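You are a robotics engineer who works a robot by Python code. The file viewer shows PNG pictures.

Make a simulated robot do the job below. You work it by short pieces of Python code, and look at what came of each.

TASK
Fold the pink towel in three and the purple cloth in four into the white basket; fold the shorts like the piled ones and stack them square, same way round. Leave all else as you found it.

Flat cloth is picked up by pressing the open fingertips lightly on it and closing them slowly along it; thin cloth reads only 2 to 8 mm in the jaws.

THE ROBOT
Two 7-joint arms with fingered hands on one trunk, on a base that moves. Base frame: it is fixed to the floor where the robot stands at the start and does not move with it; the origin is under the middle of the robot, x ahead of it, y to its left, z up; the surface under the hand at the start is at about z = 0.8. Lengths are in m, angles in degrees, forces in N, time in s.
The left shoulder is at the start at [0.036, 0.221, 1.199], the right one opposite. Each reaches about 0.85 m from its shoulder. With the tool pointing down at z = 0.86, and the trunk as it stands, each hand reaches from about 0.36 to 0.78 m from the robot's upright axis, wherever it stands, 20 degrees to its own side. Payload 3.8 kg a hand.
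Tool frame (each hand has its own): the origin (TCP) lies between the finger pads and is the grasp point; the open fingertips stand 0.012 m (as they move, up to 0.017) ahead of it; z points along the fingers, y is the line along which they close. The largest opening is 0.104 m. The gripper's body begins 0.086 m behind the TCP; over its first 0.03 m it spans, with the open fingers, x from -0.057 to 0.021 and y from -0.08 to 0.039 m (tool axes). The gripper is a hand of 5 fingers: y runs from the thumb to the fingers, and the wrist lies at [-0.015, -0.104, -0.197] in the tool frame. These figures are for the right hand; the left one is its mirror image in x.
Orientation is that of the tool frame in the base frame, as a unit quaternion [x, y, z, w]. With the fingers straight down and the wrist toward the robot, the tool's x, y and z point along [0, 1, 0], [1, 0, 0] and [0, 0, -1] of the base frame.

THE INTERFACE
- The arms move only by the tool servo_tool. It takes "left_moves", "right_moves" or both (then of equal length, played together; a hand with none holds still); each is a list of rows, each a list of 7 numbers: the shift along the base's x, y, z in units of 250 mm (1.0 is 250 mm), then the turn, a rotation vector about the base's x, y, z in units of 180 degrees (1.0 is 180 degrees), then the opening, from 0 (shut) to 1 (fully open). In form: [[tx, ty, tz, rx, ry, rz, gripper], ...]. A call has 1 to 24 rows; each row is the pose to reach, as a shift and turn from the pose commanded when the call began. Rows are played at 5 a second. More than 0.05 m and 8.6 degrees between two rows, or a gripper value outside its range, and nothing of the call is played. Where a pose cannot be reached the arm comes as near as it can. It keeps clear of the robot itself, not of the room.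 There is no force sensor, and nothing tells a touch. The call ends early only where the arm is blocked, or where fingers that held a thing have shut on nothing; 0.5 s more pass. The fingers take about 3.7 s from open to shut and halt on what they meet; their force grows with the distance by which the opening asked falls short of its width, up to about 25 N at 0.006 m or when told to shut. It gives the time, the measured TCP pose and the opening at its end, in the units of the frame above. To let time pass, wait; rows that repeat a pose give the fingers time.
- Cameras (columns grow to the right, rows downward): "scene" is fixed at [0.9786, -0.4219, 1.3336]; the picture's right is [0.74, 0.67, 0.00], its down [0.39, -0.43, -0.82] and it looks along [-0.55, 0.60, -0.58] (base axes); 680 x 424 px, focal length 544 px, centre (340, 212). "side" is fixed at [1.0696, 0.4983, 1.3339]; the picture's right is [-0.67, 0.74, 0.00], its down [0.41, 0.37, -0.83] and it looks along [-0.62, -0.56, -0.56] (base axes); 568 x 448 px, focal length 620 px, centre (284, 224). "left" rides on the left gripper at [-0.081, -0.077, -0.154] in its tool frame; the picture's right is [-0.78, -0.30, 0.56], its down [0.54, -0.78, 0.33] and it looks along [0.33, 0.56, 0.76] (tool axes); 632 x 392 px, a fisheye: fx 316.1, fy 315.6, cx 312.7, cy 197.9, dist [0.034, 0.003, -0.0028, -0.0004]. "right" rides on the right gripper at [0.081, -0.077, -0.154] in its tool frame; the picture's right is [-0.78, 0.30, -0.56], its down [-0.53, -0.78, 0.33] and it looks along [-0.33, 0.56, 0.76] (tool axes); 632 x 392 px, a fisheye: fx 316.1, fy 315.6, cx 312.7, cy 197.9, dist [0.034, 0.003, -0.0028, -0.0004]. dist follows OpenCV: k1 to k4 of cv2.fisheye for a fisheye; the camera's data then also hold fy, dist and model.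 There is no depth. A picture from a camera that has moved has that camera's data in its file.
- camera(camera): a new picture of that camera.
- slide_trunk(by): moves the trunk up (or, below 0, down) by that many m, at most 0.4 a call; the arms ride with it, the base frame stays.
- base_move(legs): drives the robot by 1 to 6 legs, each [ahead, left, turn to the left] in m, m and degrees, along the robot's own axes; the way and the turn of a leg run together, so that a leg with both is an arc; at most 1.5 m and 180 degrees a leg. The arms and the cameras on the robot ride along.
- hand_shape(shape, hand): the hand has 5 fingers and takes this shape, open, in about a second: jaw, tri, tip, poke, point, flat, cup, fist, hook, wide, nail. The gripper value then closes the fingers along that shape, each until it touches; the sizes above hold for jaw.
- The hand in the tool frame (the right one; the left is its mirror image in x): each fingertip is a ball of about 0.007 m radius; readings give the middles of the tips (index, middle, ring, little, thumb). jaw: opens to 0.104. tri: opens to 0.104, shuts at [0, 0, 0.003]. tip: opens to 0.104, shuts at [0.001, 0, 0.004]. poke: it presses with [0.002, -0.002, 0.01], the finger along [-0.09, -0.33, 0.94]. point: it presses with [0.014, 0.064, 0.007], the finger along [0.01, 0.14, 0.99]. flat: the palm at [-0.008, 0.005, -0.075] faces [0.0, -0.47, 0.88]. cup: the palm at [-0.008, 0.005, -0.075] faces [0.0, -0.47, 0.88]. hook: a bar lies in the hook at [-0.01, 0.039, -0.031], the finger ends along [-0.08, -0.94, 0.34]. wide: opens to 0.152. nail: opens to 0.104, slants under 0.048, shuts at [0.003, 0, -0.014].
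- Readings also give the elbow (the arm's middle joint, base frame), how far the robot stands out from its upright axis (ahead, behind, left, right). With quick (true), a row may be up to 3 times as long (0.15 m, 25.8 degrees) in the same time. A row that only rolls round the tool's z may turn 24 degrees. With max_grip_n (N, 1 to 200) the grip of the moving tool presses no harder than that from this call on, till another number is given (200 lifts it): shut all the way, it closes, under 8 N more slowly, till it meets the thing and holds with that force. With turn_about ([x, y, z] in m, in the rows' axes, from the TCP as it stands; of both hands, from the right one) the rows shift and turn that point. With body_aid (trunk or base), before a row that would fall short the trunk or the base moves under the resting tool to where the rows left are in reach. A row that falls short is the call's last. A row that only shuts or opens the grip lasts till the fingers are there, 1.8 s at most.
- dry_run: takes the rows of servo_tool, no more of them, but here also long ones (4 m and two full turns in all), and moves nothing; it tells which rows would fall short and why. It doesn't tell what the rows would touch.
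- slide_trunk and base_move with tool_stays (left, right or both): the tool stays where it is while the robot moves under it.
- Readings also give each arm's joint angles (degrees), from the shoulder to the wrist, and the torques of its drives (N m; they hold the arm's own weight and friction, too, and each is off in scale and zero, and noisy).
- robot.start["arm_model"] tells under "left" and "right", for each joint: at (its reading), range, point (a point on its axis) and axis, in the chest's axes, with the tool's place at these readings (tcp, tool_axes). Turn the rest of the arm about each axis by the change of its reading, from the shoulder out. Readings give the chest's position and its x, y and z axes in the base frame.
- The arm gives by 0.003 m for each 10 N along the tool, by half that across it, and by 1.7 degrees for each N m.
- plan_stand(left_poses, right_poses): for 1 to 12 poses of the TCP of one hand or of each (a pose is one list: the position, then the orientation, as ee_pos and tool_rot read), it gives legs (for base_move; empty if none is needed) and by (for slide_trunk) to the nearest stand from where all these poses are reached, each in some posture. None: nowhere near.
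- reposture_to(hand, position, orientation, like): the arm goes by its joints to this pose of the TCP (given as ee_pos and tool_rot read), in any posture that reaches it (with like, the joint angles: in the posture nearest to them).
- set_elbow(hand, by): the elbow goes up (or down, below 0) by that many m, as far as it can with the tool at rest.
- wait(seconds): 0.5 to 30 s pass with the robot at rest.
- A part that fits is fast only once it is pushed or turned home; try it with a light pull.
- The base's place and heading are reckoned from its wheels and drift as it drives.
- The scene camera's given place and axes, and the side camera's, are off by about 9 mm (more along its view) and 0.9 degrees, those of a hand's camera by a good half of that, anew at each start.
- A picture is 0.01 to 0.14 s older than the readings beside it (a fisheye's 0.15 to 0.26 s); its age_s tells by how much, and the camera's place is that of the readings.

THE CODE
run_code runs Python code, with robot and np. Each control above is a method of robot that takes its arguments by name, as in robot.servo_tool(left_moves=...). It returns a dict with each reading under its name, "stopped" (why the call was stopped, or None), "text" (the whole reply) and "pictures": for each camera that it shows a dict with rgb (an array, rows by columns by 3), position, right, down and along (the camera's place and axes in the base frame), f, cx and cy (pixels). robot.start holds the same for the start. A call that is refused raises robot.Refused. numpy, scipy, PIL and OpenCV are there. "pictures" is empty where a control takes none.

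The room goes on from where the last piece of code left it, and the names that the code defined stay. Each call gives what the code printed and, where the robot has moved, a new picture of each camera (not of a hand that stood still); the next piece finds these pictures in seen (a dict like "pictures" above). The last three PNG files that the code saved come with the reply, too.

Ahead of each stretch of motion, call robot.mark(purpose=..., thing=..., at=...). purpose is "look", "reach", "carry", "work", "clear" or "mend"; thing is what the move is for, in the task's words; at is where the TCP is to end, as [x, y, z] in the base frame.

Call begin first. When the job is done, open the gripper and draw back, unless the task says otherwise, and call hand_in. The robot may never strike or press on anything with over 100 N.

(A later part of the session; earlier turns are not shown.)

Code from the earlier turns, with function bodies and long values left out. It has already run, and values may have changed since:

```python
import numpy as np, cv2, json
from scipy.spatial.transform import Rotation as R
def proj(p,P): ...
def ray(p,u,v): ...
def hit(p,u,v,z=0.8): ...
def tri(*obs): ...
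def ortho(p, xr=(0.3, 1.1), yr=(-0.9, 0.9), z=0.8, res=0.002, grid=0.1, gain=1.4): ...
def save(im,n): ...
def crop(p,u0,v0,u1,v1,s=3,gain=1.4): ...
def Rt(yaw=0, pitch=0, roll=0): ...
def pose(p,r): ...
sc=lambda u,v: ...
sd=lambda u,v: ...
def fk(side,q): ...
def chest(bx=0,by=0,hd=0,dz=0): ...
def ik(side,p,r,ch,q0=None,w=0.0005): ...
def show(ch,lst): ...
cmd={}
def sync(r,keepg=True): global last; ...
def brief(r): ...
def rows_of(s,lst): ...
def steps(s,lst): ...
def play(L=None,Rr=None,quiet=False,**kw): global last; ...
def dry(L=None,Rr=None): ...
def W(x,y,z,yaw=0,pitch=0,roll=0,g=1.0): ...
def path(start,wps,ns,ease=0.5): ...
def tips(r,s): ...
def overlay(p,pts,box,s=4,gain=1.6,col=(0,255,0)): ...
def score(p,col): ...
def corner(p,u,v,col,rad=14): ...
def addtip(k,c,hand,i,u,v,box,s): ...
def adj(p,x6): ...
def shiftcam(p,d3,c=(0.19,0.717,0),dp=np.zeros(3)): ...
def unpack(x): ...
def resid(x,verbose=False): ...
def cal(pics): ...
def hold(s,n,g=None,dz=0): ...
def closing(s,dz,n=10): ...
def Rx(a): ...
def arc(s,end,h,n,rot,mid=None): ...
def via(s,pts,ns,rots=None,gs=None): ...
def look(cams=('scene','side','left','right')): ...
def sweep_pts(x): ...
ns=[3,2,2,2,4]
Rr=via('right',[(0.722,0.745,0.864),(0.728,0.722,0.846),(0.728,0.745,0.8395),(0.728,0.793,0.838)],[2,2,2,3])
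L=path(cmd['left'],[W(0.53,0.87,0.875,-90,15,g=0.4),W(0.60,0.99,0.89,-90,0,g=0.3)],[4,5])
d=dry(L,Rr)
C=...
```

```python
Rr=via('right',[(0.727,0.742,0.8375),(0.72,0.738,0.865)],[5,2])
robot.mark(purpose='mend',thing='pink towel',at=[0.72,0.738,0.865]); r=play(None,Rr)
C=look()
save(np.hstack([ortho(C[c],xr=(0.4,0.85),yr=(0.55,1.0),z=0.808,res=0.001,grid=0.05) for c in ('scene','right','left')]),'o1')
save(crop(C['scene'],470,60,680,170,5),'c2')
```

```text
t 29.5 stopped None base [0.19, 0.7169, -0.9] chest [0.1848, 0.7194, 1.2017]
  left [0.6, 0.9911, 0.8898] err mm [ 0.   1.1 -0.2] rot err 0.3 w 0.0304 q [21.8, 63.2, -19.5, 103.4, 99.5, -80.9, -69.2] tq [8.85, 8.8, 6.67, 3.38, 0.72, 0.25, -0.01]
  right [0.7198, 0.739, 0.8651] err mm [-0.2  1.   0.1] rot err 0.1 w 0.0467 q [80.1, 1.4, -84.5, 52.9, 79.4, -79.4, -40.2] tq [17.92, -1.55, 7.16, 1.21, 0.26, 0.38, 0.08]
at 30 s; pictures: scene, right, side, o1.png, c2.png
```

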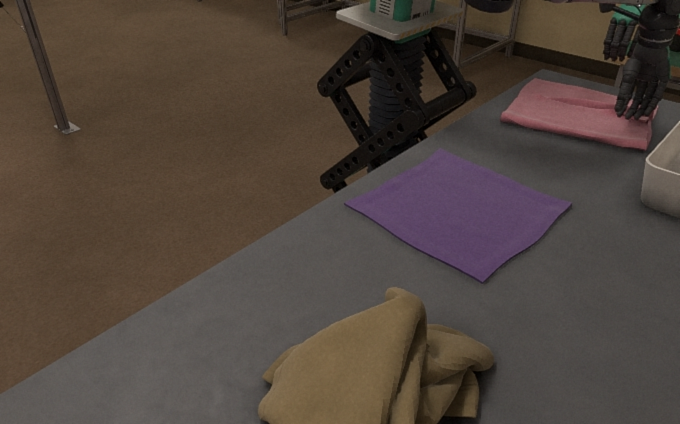

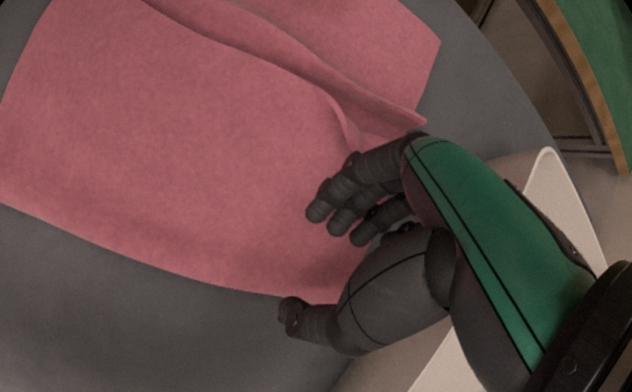

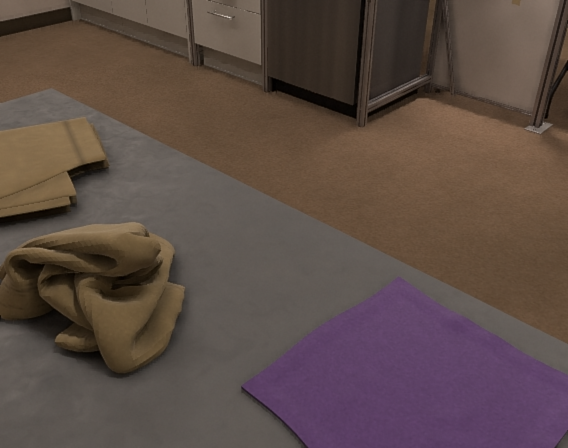

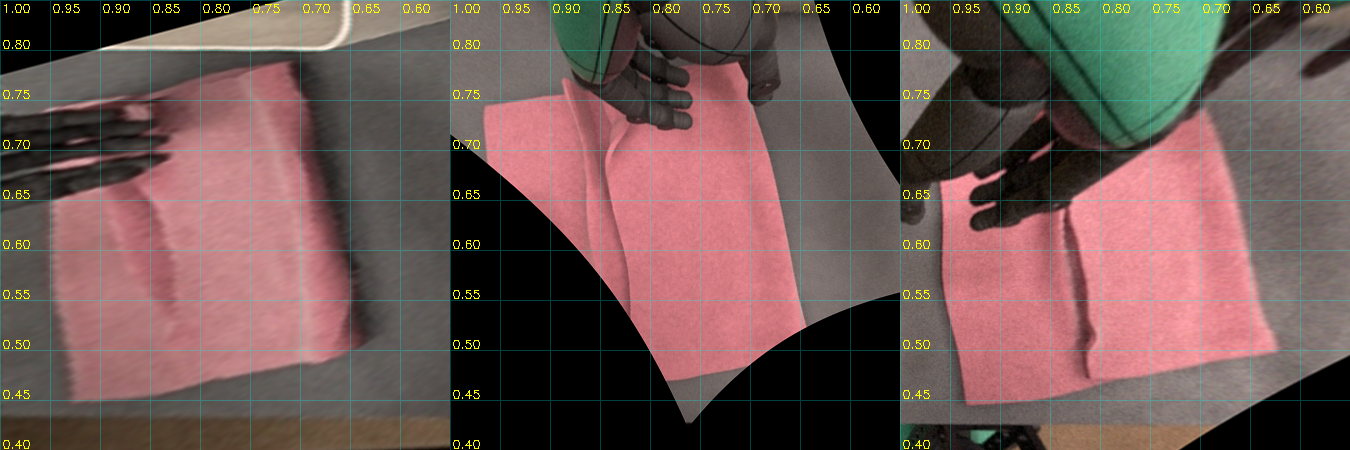

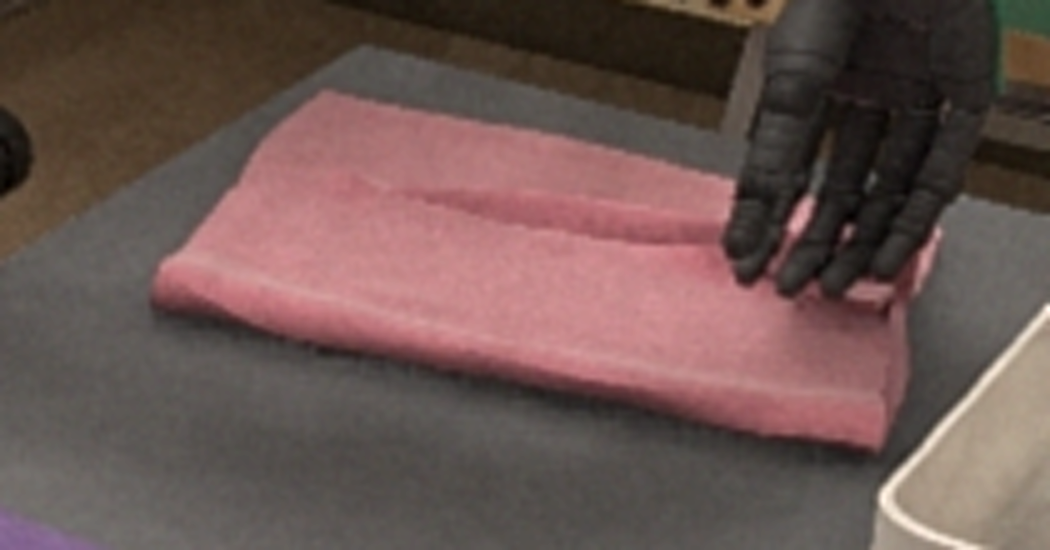

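```python
save(crop(C['right'],280,50,470,230,5,1.6),'c1')
save(crop(C['scene'],590,90,680,160,10),'c2')
```

```text
at 30 s; pictures: c1.png, c2.png
```

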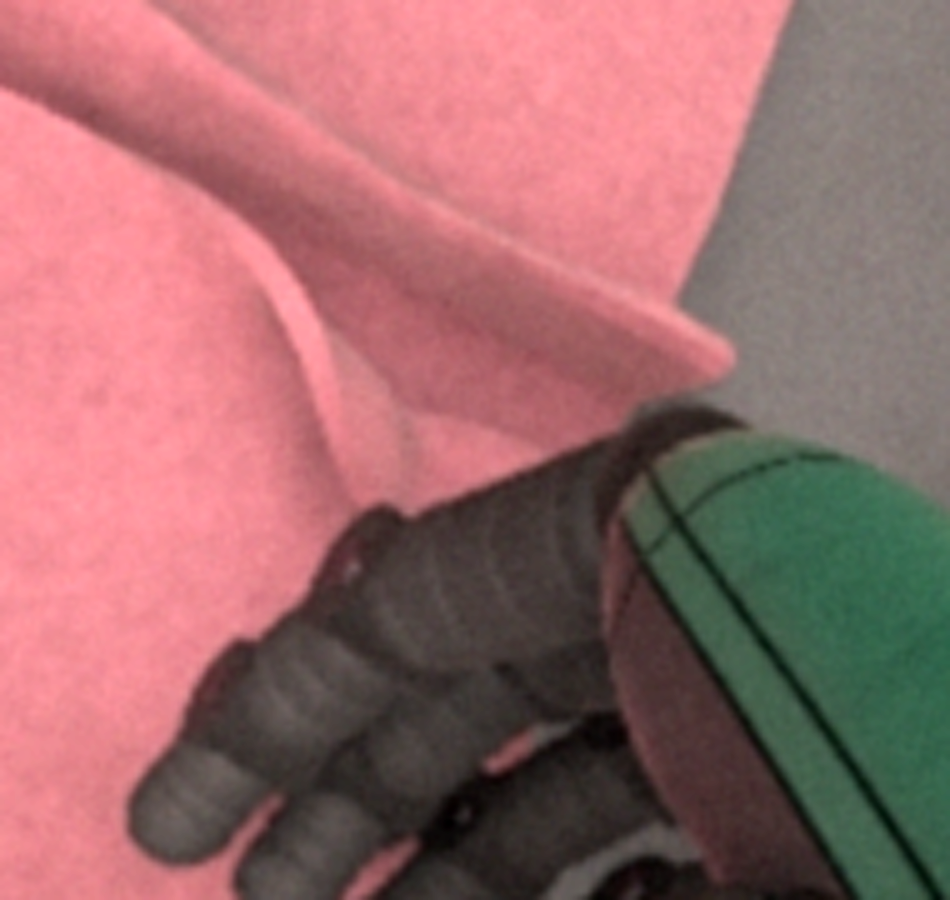

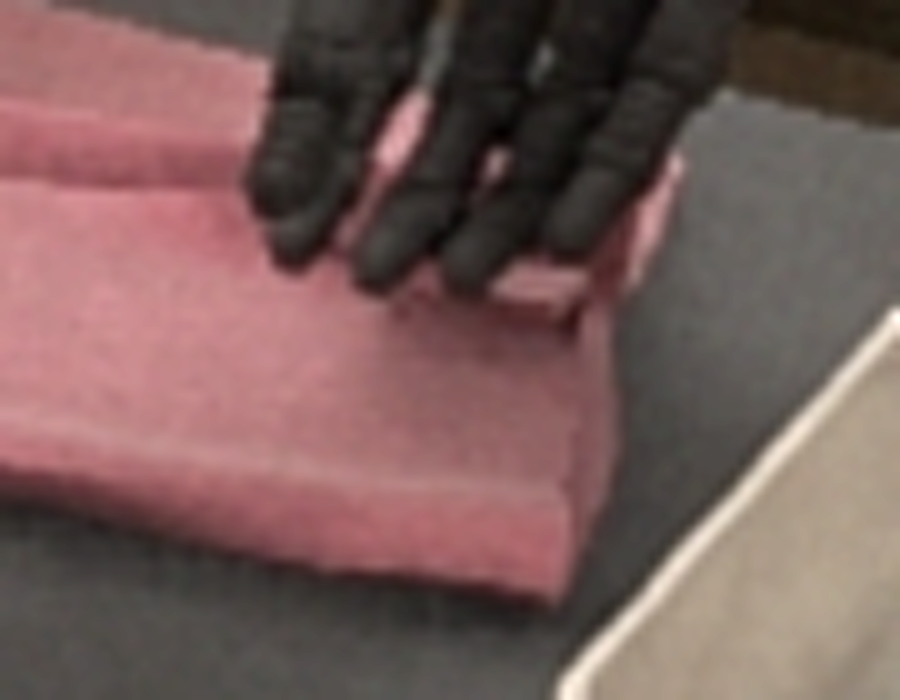

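```python
save(crop(C['left'],290,0,520,160,5,1.6),'c1')
save(crop(C['scene'],490,65,590,140,10),'c2')
save(crop(C['right'],0,0,200,220,4,1.6),'c3')
```

```text
at 30 s; pictures: c1.png, c2.png, c3.png
```

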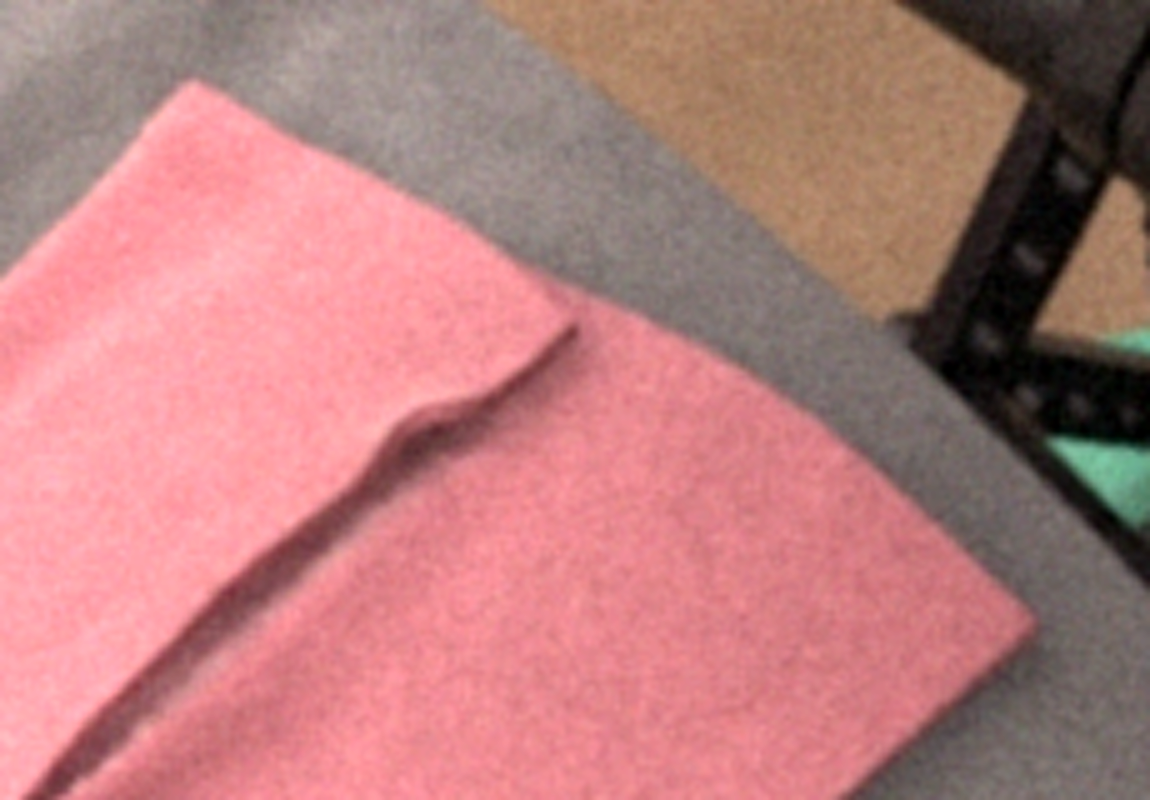

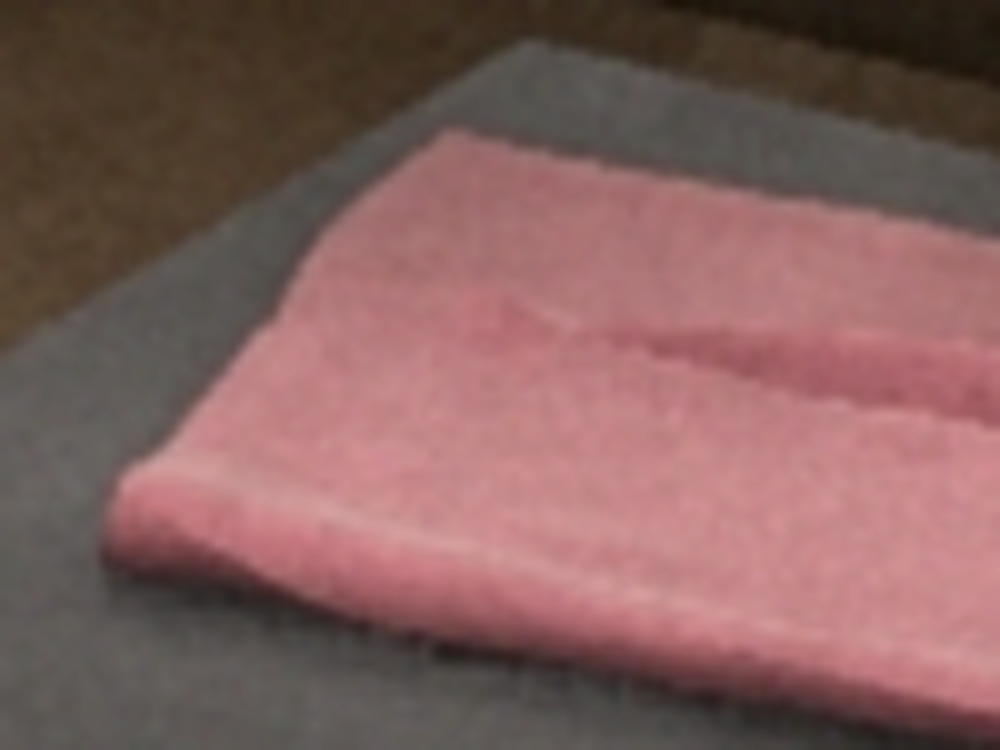

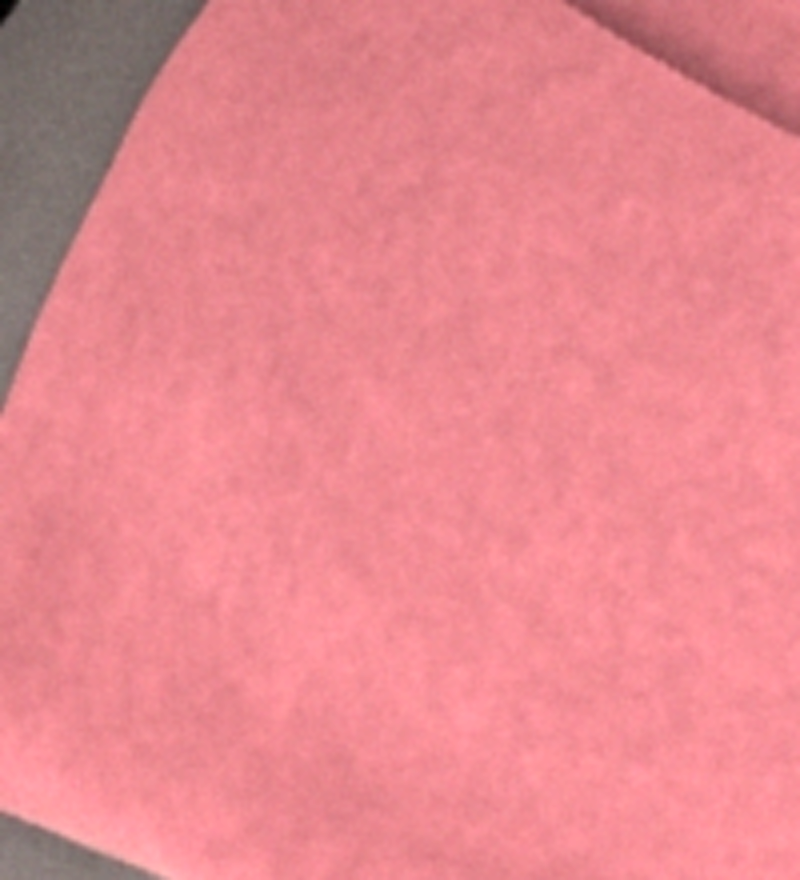

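```python
def px(p,box,s,u,v): return (p,box[0]+u/s-.5,box[1]+v/s-.5)
lf=lambda u,v:px(C['left'],(290,0),5,u,v); sc=lambda u,v:px(C['scene'],(490,65),10,u,v)
print('left end corner',tri(lf(1040,620),sc(447,128)))
print('flap corner',tri(lf(578,322),sc(275,318)))
print('bump',tri(lf(425,408),sc(510,300)))
print('fold top',tri(lf(192,76),sc(125,478)))
print('fold outer',hit(*sc(100,540),0.812))
print([hit(C['right'],u,v,0.815) for u,v in [(0,202),(42,220),(150,272),(260,296),(335,304)]])
print([hit(C['right'],u,v,0.812) for u,v in [(142,0),(200,33),(280,67),(310,84),(390,139)]])
```

```text
left end corner (array([0.4447, 0.9332, 0.806 ]), array([0.0008, 0.0008]))
flap corner (array([0.4672, 0.8014, 0.8001]), array([0.0022, 0.0022]))
bump (array([0.5125, 0.8158, 0.8158]), array([0.0032, 0.0032]))
fold top (array([0.5007, 0.6498, 0.8225]), array([0.0013, 0.0013]))
fold outer [0.5041 0.6379 0.812 ]
[array([0.5274, 0.6476, 0.815 ]), array([0.564 , 0.6566, 0.815 ]), array([0.6485, 0.6681, 0.815 ]), array([0.7251, 0.6917, 0.815 ]), array([0.7829, 0.7128, 0.815 ])]
[array([0.5349, 0.8193, 0.812 ]), array([0.5855, 0.8227, 0.812 ]), array([0.6455, 0.8369, 0.812 ]), array([0.6703, 0.8406, 0.812 ]), array([0.7481, 0.8481, 0.812 ])]
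at 30 s; pictures: none, as the robot has not moved
```

```python
Rr=path(cmd['right'],[W(0.66,0.745,0.885,91,-20,g=0.42),W(0.53,0.80,0.88,94,-8,g=0.36),W(0.478,0.912,0.84,96,0,g=0.33)],[3,4,5])
L=path(cmd['left'],[W(0.68,0.97,0.88,-87,0,g=0.33),W(0.711,0.934,0.84,-84,0,g=0.33)],[6,6])
d=dry(L,Rr)
if 'every row' in d['text']:
    robot.mark(purpose='reach',thing='pink towel',at=[0.711,0.934,0.84]); r=play(L,Rr)
    C=look()
    save(np.hstack([ortho(C[c],xr=(0.4,0.85),yr=(0.6,1.05),z=0.806,res=0.001,grid=0.05) for c in ('scene','right','left')]),'o1')
    print(tips(r,'left'),tips(r,'right'))
```

```text
every row is in reach
left fingertips at the last pose, as now bent (base frame): [[0.707, 0.912, 0.836], [0.724, 0.913, 0.836], [0.741, 0.914, 0.84], [0.756, 0.915, 0.852], [0.708, 0.959, 0.837]]
right fingertips at the last pose, as now bent (base frame): [[0.469, 0.942, 0.836], [0.486, 0.944, 0.836], [0.503, 0.947, 0.84], [0.517, 0.95, 0.852], [0.481, 0.882, 0.837]]
t 32.6 stopped None base [0.19, 0.7169, -0.9] chest [0.1845, 0.7184, 1.2015]
  left [0.7107, 0.9348, 0.8395] err mm [-0.3  0.8 -0.5] rot err 0.5 w 0.0327 q [42.7, 39.9, -33.2, 76.8, 83.9, -81.3, -68.7] tq [12.53, 5.22, 5.73, 5.14, 0.67, 0.3, -0.01]
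  right [0.4781, 0.9128, 0.8403] err mm [0.1 0.8 0.3] rot err 0.2 w 0.0357 q [62.1, 7.5, -87.4, 98.1, 63.0, -55.9, -9.8] tq [11.75, -3.81, 8.5, 3.4, 0.08, 0.98, 0.14]
[[0.7074 0.9105 0.8352]
 [0.7241 0.9123 0.8359]
 [0.7409 0.9146 0.8391]
 [0.756  0.9125 0.8506]
 [0.7086 0.9594 0.8366]] [[0.4687 0.9358 0.8359]
 [0.4861 0.9376 0.8357]
 [0.5032 0.9402 0.841 ]
 [0.5174 0.9444 0.8521]
 [0.4806 0.8875 0.8367]]
at 33 s; pictures: scene, right, left, side, o1.png
```

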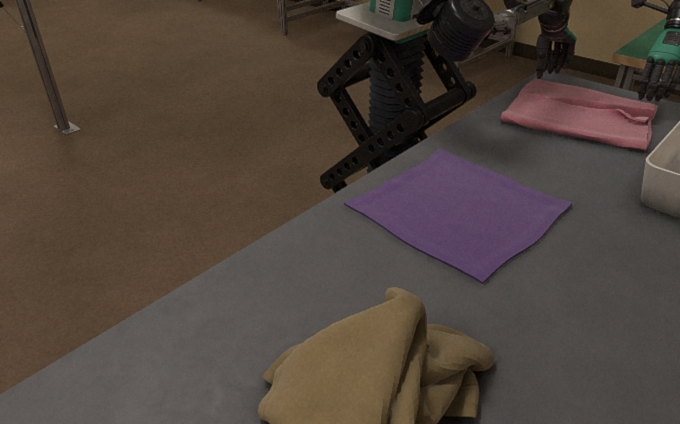

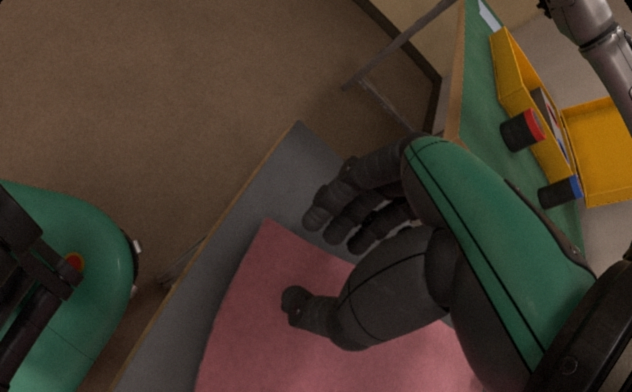

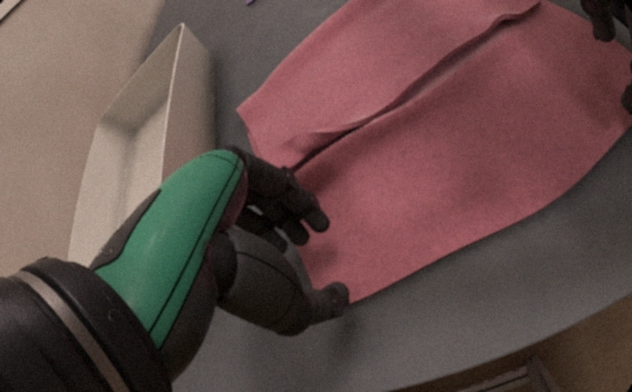

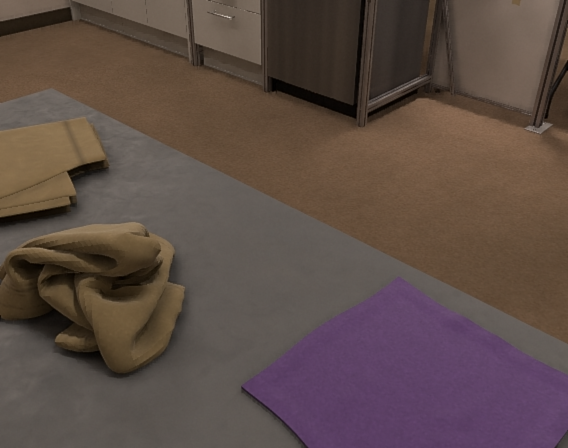

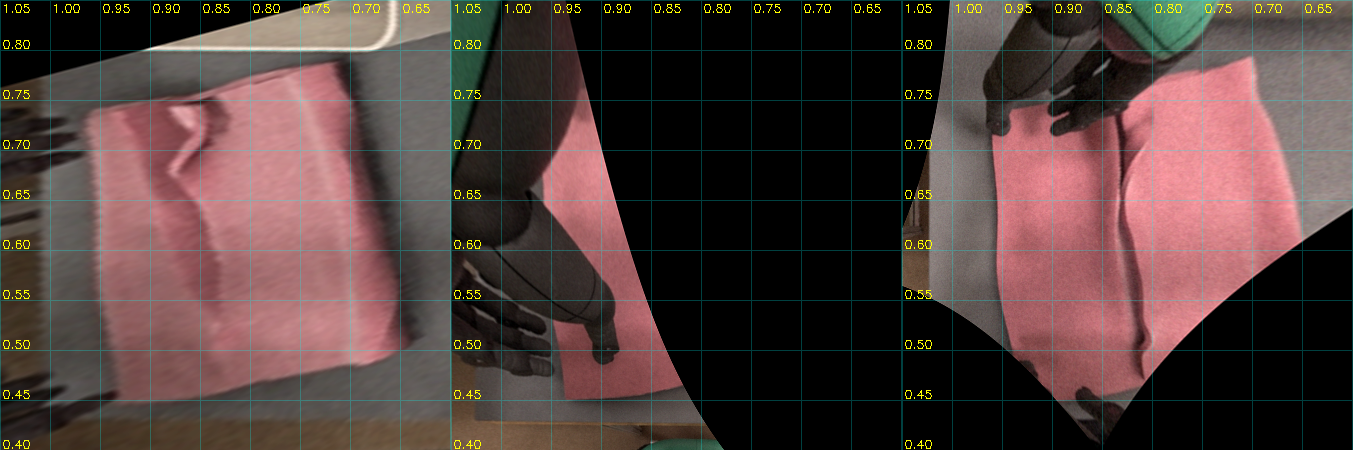

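```python
L=via('left',[(0.711,0.929,0.822),(0.711,0.929,0.8125)],[2,2]); Rr=via('right',[(0.479,0.909,0.822),(0.479,0.909,0.813)],[2,2])
def close_rows(lst,n=8):
    p,r_,g0=lst[-1]; return list(lst)+[(p,r_,g0*(1-(i+1)/n)) for i in range(n)]
robot.mark(purpose='reach',thing='pink towel',at=[0.711,0.929,0.8125])
r=play(close_rows(L),close_rows(Rr),max_grip_n=12); print(r['left_fingertips'],r['right_fingertips'])
C=look()
save(np.hstack([ortho(C[c],xr=(0.4,0.85),yr=(0.6,1.05),z=0.806,res=0.001,grid=0.05) for c in ('scene','right','left')]),'o1')
save(np.hstack([crop(C['right'],220,170,380,350,4),crop(C['left'],250,170,410,350,4)]),'c1')
```

```text
t 36.0 stopped None base [0.19, 0.7169, -0.9] chest [0.184, 0.7186, 1.2015]
  left [0.7108, 0.9299, 0.8133] err mm [-0.2  0.9  0.8] rot err 0.4 w 0.008 q [41.6, 38.1, -34.0, 73.9, 82.8, -79.0, -71.1] tq [11.9, 4.84, 4.98, 4.51, 0.36, 0.24, -0.01]
  right [0.4789, 0.9115, 0.8156] err mm [-0.1  2.5  2.6] rot err 0.4 w 0.011 q [60.0, 7.8, -88.7, 95.8, 61.9, -53.2, -11.9] tq [10.79, -2.25, 5.56, 2.05, 0.02, 0.09, 0.03]
[[-0.0055, 0.01, 0.0042], [0.0109, 0.0081, 0.0016], [0.0278, 0.0064, -0.0001], [0.0432, 0.0077, -0.012], [-0.0008, -0.0036, 0.0008]] [[0.0055, 0.0109, 0.0031], [-0.0103, 0.0109, 0.0038], [-0.0278, 0.0082, -0.0004], [-0.0424, 0.0089, -0.0123], [0.0008, -0.0058, 0.0]]
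at 36 s; pictures: scene, right, left, side, o1.png, c1.png
```

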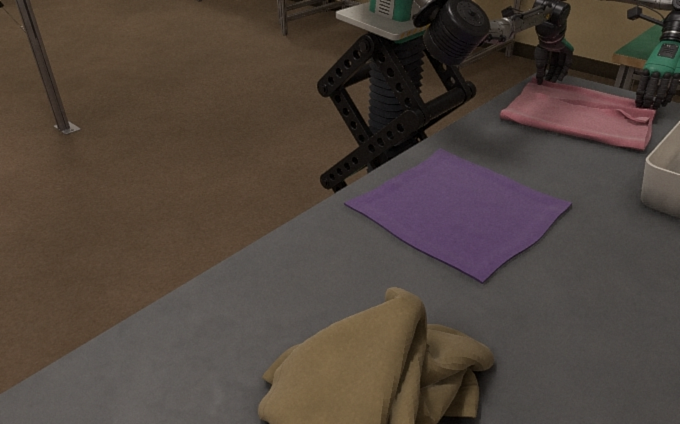

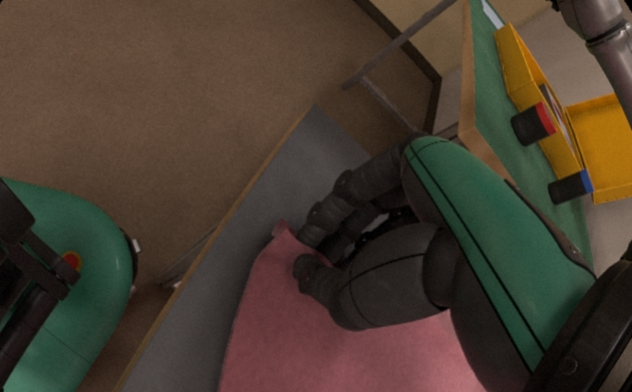

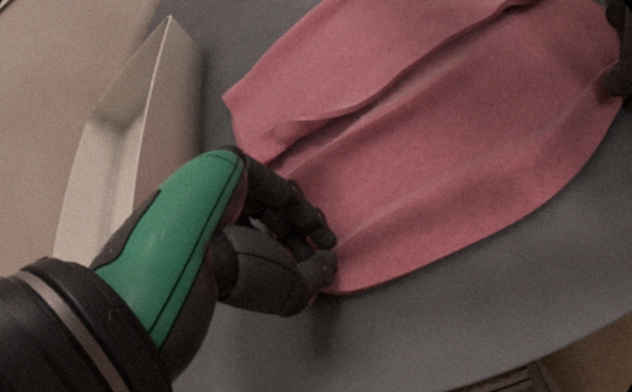

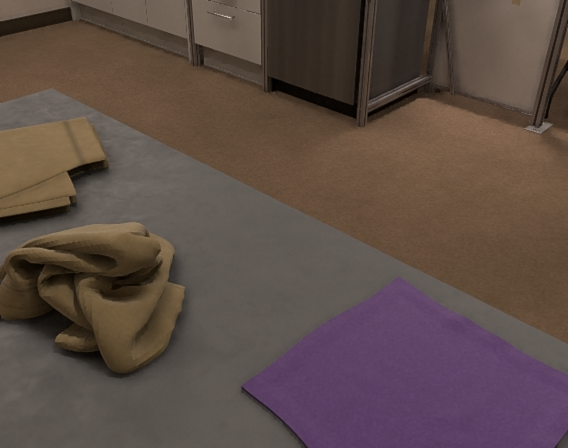

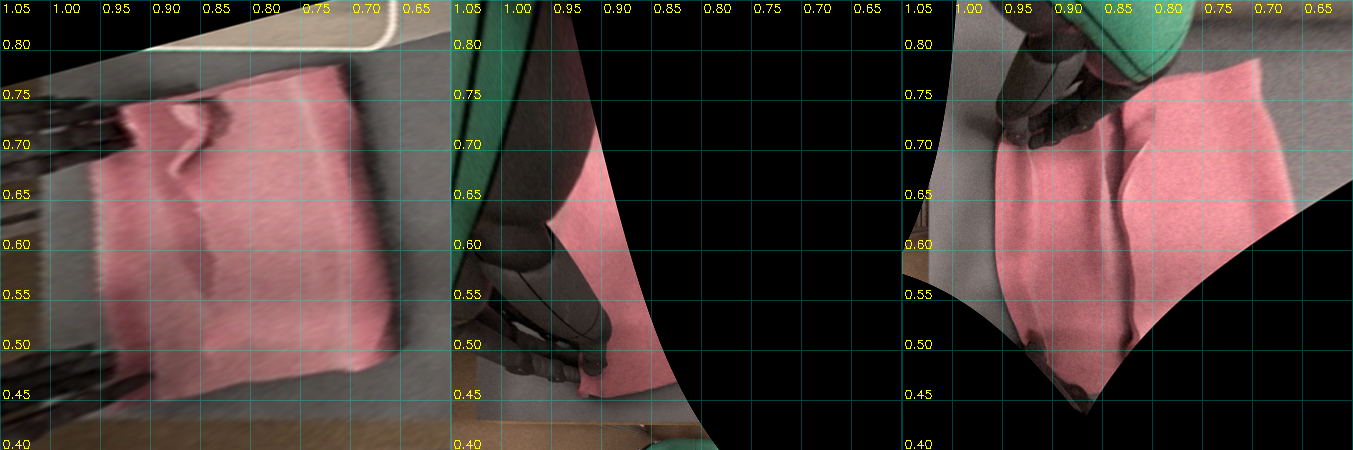

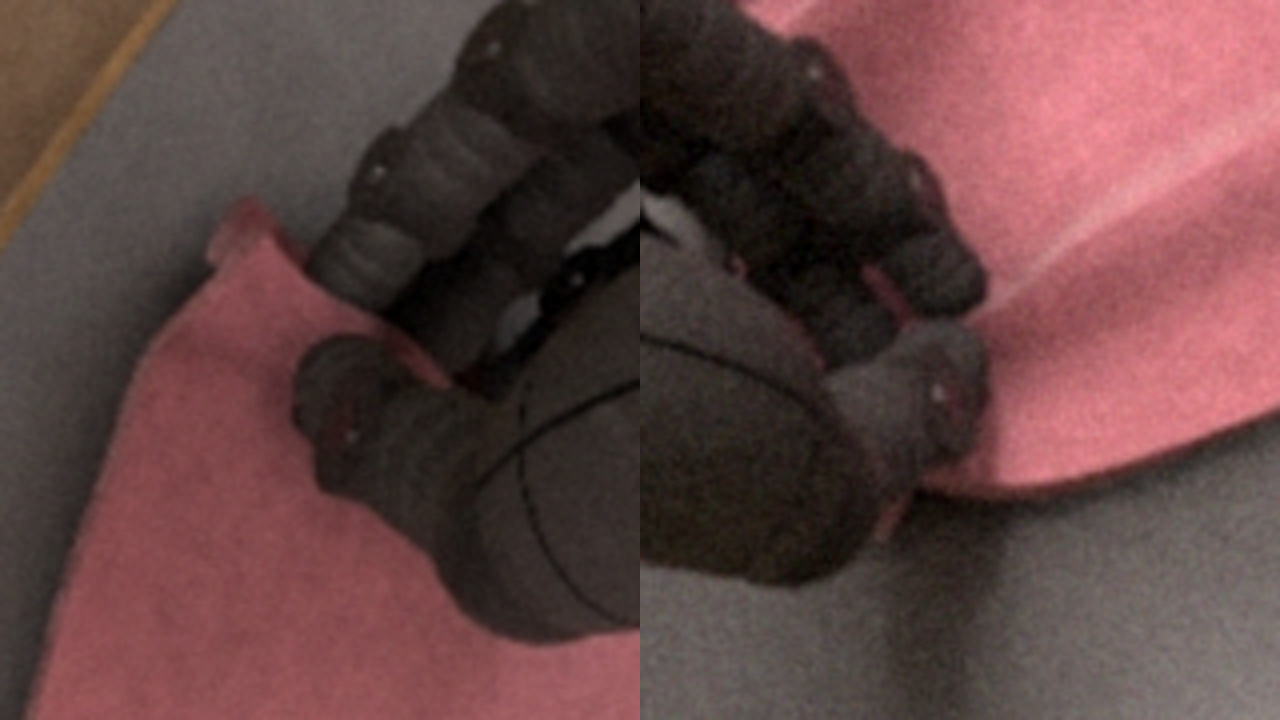

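```python
ang=np.radians(12); uu=np.array([np.sin(ang),-np.cos(ang),0]); ez=np.array([0,0,1.])
def foldarc(s,c,rad,n,thend,yaw1,zend):
    p0,r0,g=cmd[s]; c=np.array(c,float); out=[]
    rend=R.from_euler('z',yaw1,degrees=True)
    off0=p0-(c-uu*rad)
    for i in range(1,n+1):
        u=i/n; u=0.6*u+0.4*(1-np.cos(np.pi*u))/2; th=np.radians(thend)*u
        rr=rad*(1-0.06*np.sin(th)**2)
        p=c-uu*rr*np.cos(th)+ez*rr*np.sin(th)+off0*max(0,1-th/np.radians(45))**2
        k=max(0,(th-np.pi/2)/(np.radians(thend)-np.pi/2)); p=p-uu*0.008*k
        out.append((p,R.from_rotvec(rend.as_rotvec()*min(1,2*u))*r0,g))
    return out
Rr=foldarc('right',[0.497,0.804,0.813],0.106,14,166,6,0.838); L=foldarc('left',[0.722,0.850,0.813],0.112,14,167,6,0.838)
print(np.array([np.r_[a[0],b[0],np.linalg.norm(a[0]-b[0])] for a,b in zip(L,Rr)]).round(3))
d=dry(L,Rr)
if 'every row' in d['text']:
    robot.mark(purpose='work',thing='pink towel',at=L[-1][0].round(3).tolist()); r=play(L,Rr)
    C=look()
    save(np.hstack([ortho(C[c],xr=(0.4,0.85),yr=(0.55,1.0),z=0.812,res=0.001,grid=0.05) for c in ('scene','right','left')]),'o1')
    save(crop(C['scene'],470,60,680,170,5),'c2')
```

```text
[[0.707 0.938 0.828 0.478 0.907 0.828 0.231]
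 [0.704 0.943 0.847 0.478 0.903 0.845 0.23 ]
 [0.703 0.941 0.866 0.478 0.894 0.863 0.23 ]
 [0.705 0.93  0.885 0.481 0.88  0.881 0.23 ]
 [0.709 0.911 0.901 0.485 0.862 0.896 0.23 ]
 [0.714 0.887 0.912 0.489 0.84  0.907 0.23 ]
 [0.72  0.862 0.918 0.494 0.816 0.912 0.23 ]
 [0.725 0.836 0.917 0.5   0.792 0.912 0.23 ]
 [0.73  0.813 0.911 0.504 0.77  0.906 0.23 ]
 [0.734 0.792 0.9   0.508 0.75  0.896 0.23 ]
 [0.738 0.775 0.886 0.512 0.735 0.883 0.23 ]
 [0.74  0.763 0.869 0.514 0.723 0.868 0.23 ]
 [0.742 0.756 0.853 0.516 0.716 0.852 0.23 ]
 [0.743 0.751 0.838 0.517 0.712 0.839 0.23 ]]
every row is in reach
left fingertips at the last pose, as now bent (base frame): [[0.739, 0.741, 0.834], [0.755, 0.747, 0.836], [0.772, 0.752, 0.838], [0.787, 0.754, 0.85], [0.741, 0.756, 0.838]]
right fingertips at the last pose, as now bent (base frame): [[0.508, 0.722, 0.836], [0.525, 0.726, 0.836], [0.542, 0.726, 0.839], [0.557, 0.731, 0.851], [0.517, 0.707, 0.839]]
!! t: 37.7
left_ee_pos: [0.7157, 0.8808, 0.9136]
left_tool_rot: [0.995, 0.1, 0.0, -0.002]
left_width: 0.0
left_shape: jaw
left_fingertips: [[-0.0055, 0.0061, 0.0034], [0.0114, 0.0042, 0.0038], [0.0282, 0.0043, -0.0004], [0.0425, 0.0054, -0.0118], [0.0008, -0.0038, 0.0018]]
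left_joint angles: [47.8, 38.9, -34.4, 86.9, 81.2, -82.2, -50.7]
left_joint torques: [13.18, 4.06, 6.27, 4.45, 0.6, 0.55, -0.02]
left_elbow: [0.4109, 1.1059, 1.0411]
right_ee_pos: [0.4906, 0.8348, 0.9079]
right_tool_rot: [-0.095, 0.995, 0.001, 0.002]
right_width: 0.0076
right_shape: jaw
right_fingertips: [[0.0055, 0.0116, 0.0036], [-0.0108, 0.0098, 0.0042], [-0.0272, 0.0059, 0.0003], [-0.0432, 0.0081, -0.0125], [0.0017, -0.0051, 0.0008]]
right_joint angles: [67.6, 21.6, -80.9, 111.8, 76.0, -62.1, -17.5]
right_joint torques: [12.69, -2.1, 8.53, 2.05, 0.39, 0.78, 0.09]
right_elbow: [0.4711, 0.4121, 1.0729]
left joints allow a turn about the tool's z of: [120.0, -130.0]
right joints allow a turn about the tool's z of: [100.0, -170.0]
trunk travel left (down, up): [-0.274, 0.182]
robot x, y, heading: [0.19, 0.7169, -0.9]
stands out: [0.59, 0.34, 0.47, 0.35]
chest position: [0.1848, 0.7179, 1.2025]
chest axes: [[0.9959, -0.0191, -0.0889], [0.0193, 0.9998, 0.0009], [0.0888, -0.0026, 0.996]]
stopped in row 7 (left hand): the held thing left the tool; the commanded pose is now the measured one
t 37.7 stopped stopped in row 7 (left hand): the held thing left the tool; the commanded pose is now the measured one base [0.19, 0.7169, -0.9] chest [0.1848, 0.7179, 1.2025]
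  left [0.7157, 0.8808, 0.9136] err mm [-27.3 129.4  75.5] rot err 0.6 w 0.0 q [47.8, 38.9, -34.4, 86.9, 81.2, -82.2, -50.7] tq [13.18, 4.06, 6.27, 4.45, 0.6, 0.55, -0.02]
  right [0.4906, 0.8348, 0.9079] err mm [-26.  123.2  69.3] rot err 1.1 w 0.0076 q [67.6, 21.6, -80.9, 111.8, 76.0, -62.1, -17.5] tq [12.69, -2.1, 8.53, 2.05, 0.39, 0.78, 0.09]
Traceback (most recent call last):
  File "code33", line 18, in <module>
    robot.mark(purpose='work',thing='pink towel',at=L[-1][0].round(3).tolist()); r=play(L,Rr)
                                                                                   ~~~~^^^^^^
  File "code8", line 44, in play
    print('!!',r['text']); brief(r); sync(r); raise RuntimeError('stopped')
                                              ^^^^^^^^^^^^^^^^^^^^^^^^^^^^^
RuntimeError: stopped
at 38 s; pictures: scene, right, left, side
```

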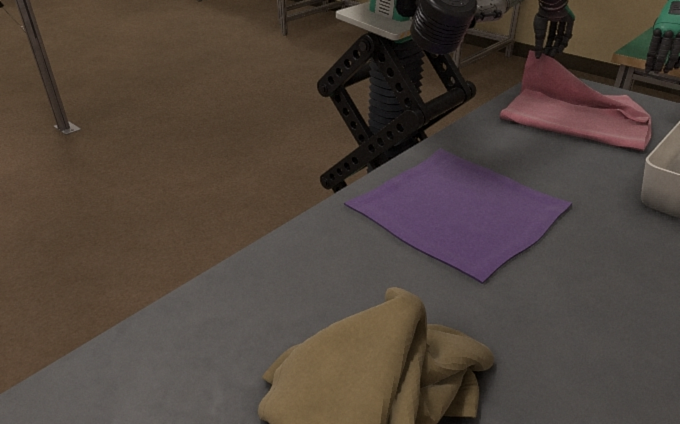

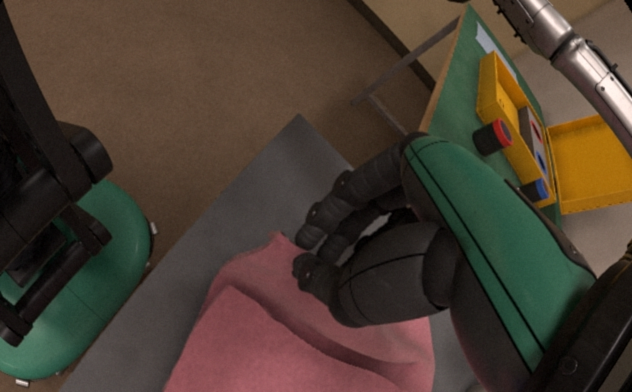

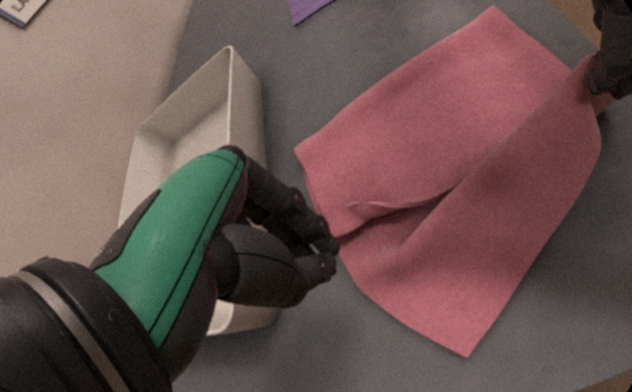

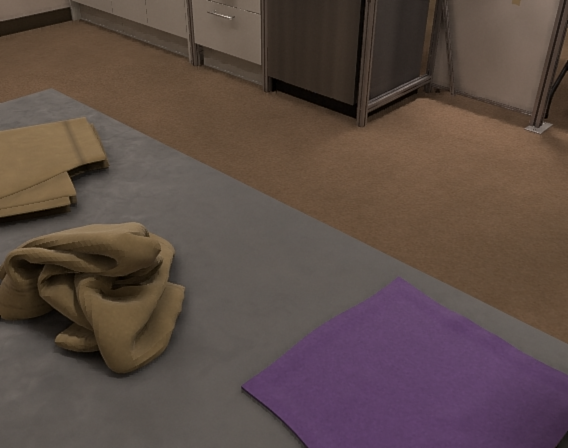

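```python
Rr=via('right',[(0.481,0.88,0.878),(0.477,0.912,0.826)],[3,4])
L=path(cmd['left'],[W(0.70,0.93,0.895,-80,g=0.2),W(0.695,0.945,0.86,-80,g=0.45)],[3,4])
robot.mark(purpose='mend',thing='pink towel',at=[0.695,0.945,0.86]); r=play(L,Rr)
C=look()
save(np.hstack([ortho(C[c],xr=(0.4,0.85),yr=(0.6,1.05),z=0.806,res=0.001,grid=0.05) for c in ('scene','right','left')]),'o1')
save(crop(C['scene'],470,60,680,170,5),'c2')
```

```text
t 39.7 stopped None base [0.19, 0.7169, -0.9] chest [0.1845, 0.7191, 1.2025]
  left [0.6951, 0.9461, 0.8597] err mm [ 0.1  1.1 -0.3] rot err 0.3 w 0.0433 q [38.8, 45.1, -30.5, 84.9, 85.5, -79.7, -62.8] tq [12.07, 5.51, 6.1, 4.75, 0.6, 0.37, 0.06]
  right [0.4769, 0.9133, 0.8259] err mm [-0.1  1.3 -0.1] rot err 0.1 w 0.0072 q [61.2, 6.7, -87.9, 94.7, 66.9, -55.0, -18.2] tq [11.55, -3.43, 8.38, 3.54, 0.2, 0.96, 0.07]
at 40 s; pictures: scene, right, left, side, o1.png, c2.png
```

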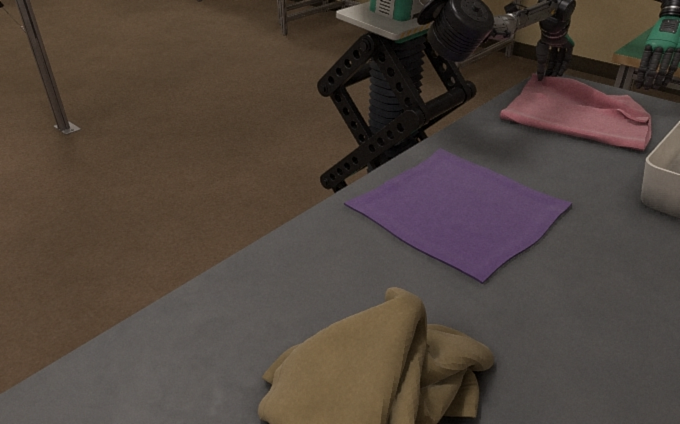

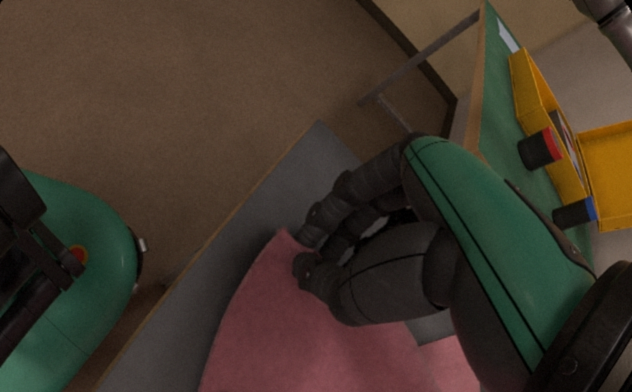

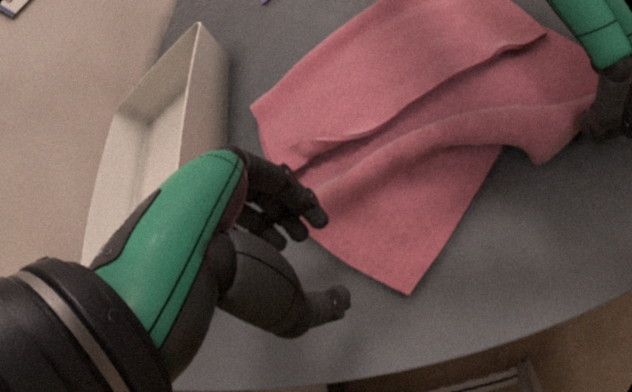

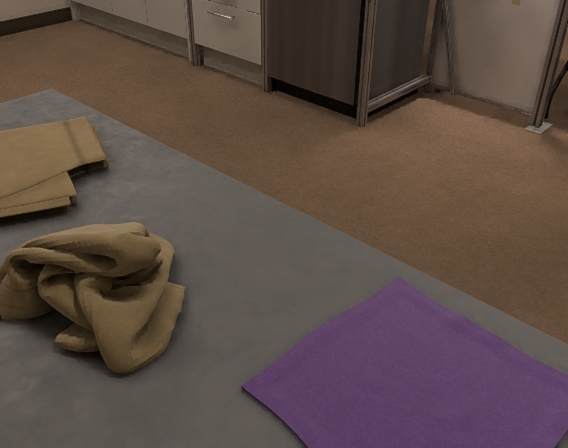

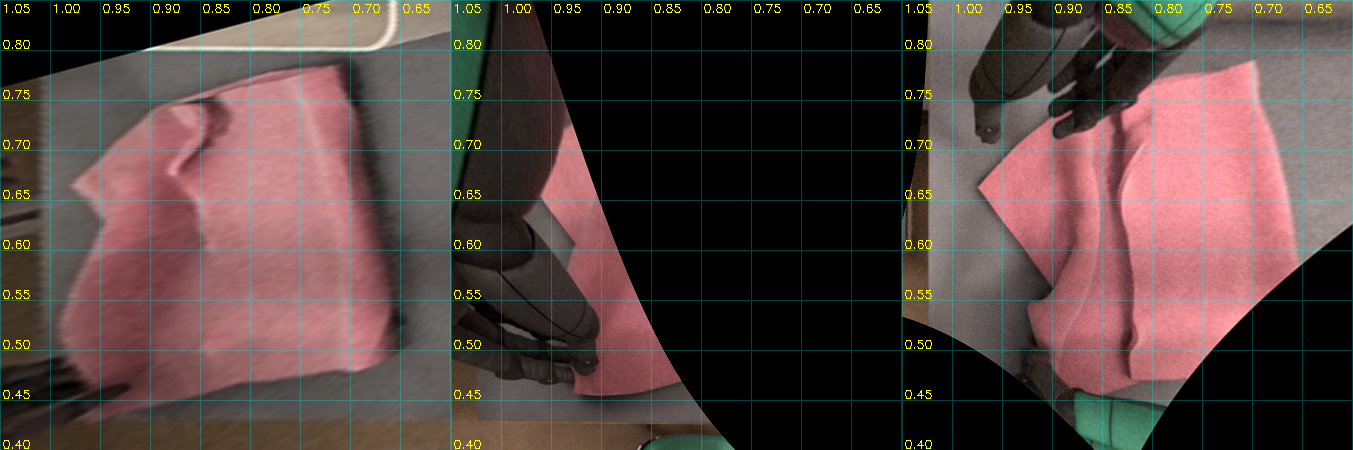

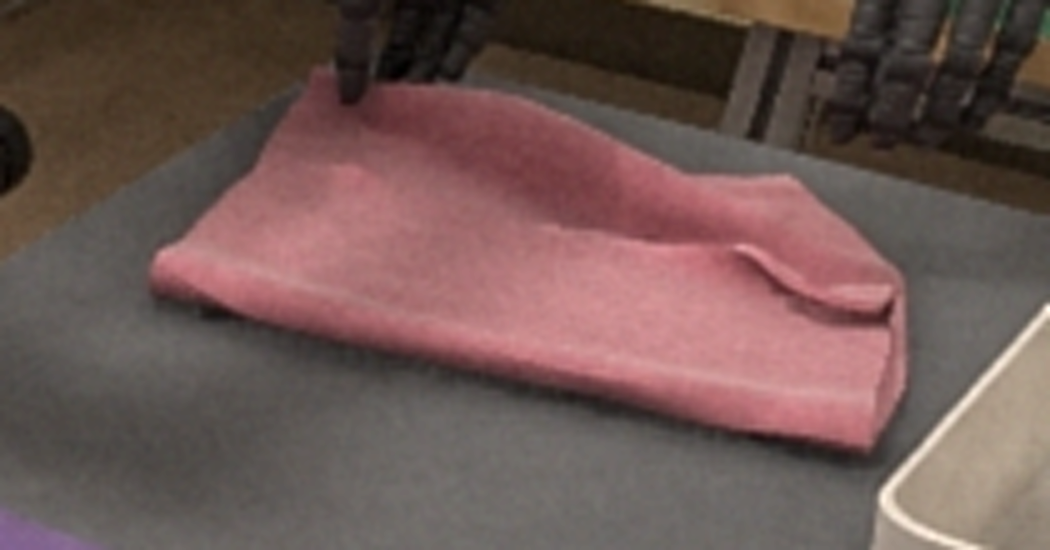

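```python
L=path(cmd['left'],[W(0.662,0.926,0.832,-53,g=0.46),W(0.660,0.9235,0.811,-52,g=0.46)],[5,3])
robot.mark(purpose='mend',thing='pink towel',at=[0.66,0.9235,0.811])
r=play(close_rows(L,11),None,max_grip_n=15); print(r['left_fingertips'])
C=look()
save(crop(C['left'],250,170,450,350,4),'c1')
```

```text
t 44.6 stopped None base [0.1899, 0.7169, -0.9] chest [0.1842, 0.7189, 1.2025]
  left [0.6602, 0.9246, 0.8121] err mm [0.2 1.1 1.1] rot err 0.1 w 0.0133 q [20.4, 50.9, -27.9, 103.6, 67.9, -57.8, -27.3] tq [8.27, 6.99, 5.22, 3.87, 0.08, 0.31, -0.03]
  right [0.4767, 0.9128, 0.826] err mm [-0.3  0.8  0. ] rot err 0.1 w 0.0072 q [61.2, 6.7, -87.9, 94.8, 66.9, -55.0, -18.2] tq [12.18, -3.47, 8.24, 3.28, 0.25, 0.85, 0.09]
[[-0.0053, 0.013, 0.0023], [0.0118, 0.013, 0.0028], [0.0279, 0.0112, -0.0002], [0.0426, 0.0127, -0.0122], [-0.0009, -0.0042, 0.0003]]
at 45 s; pictures: scene, left, side, c1.png
```

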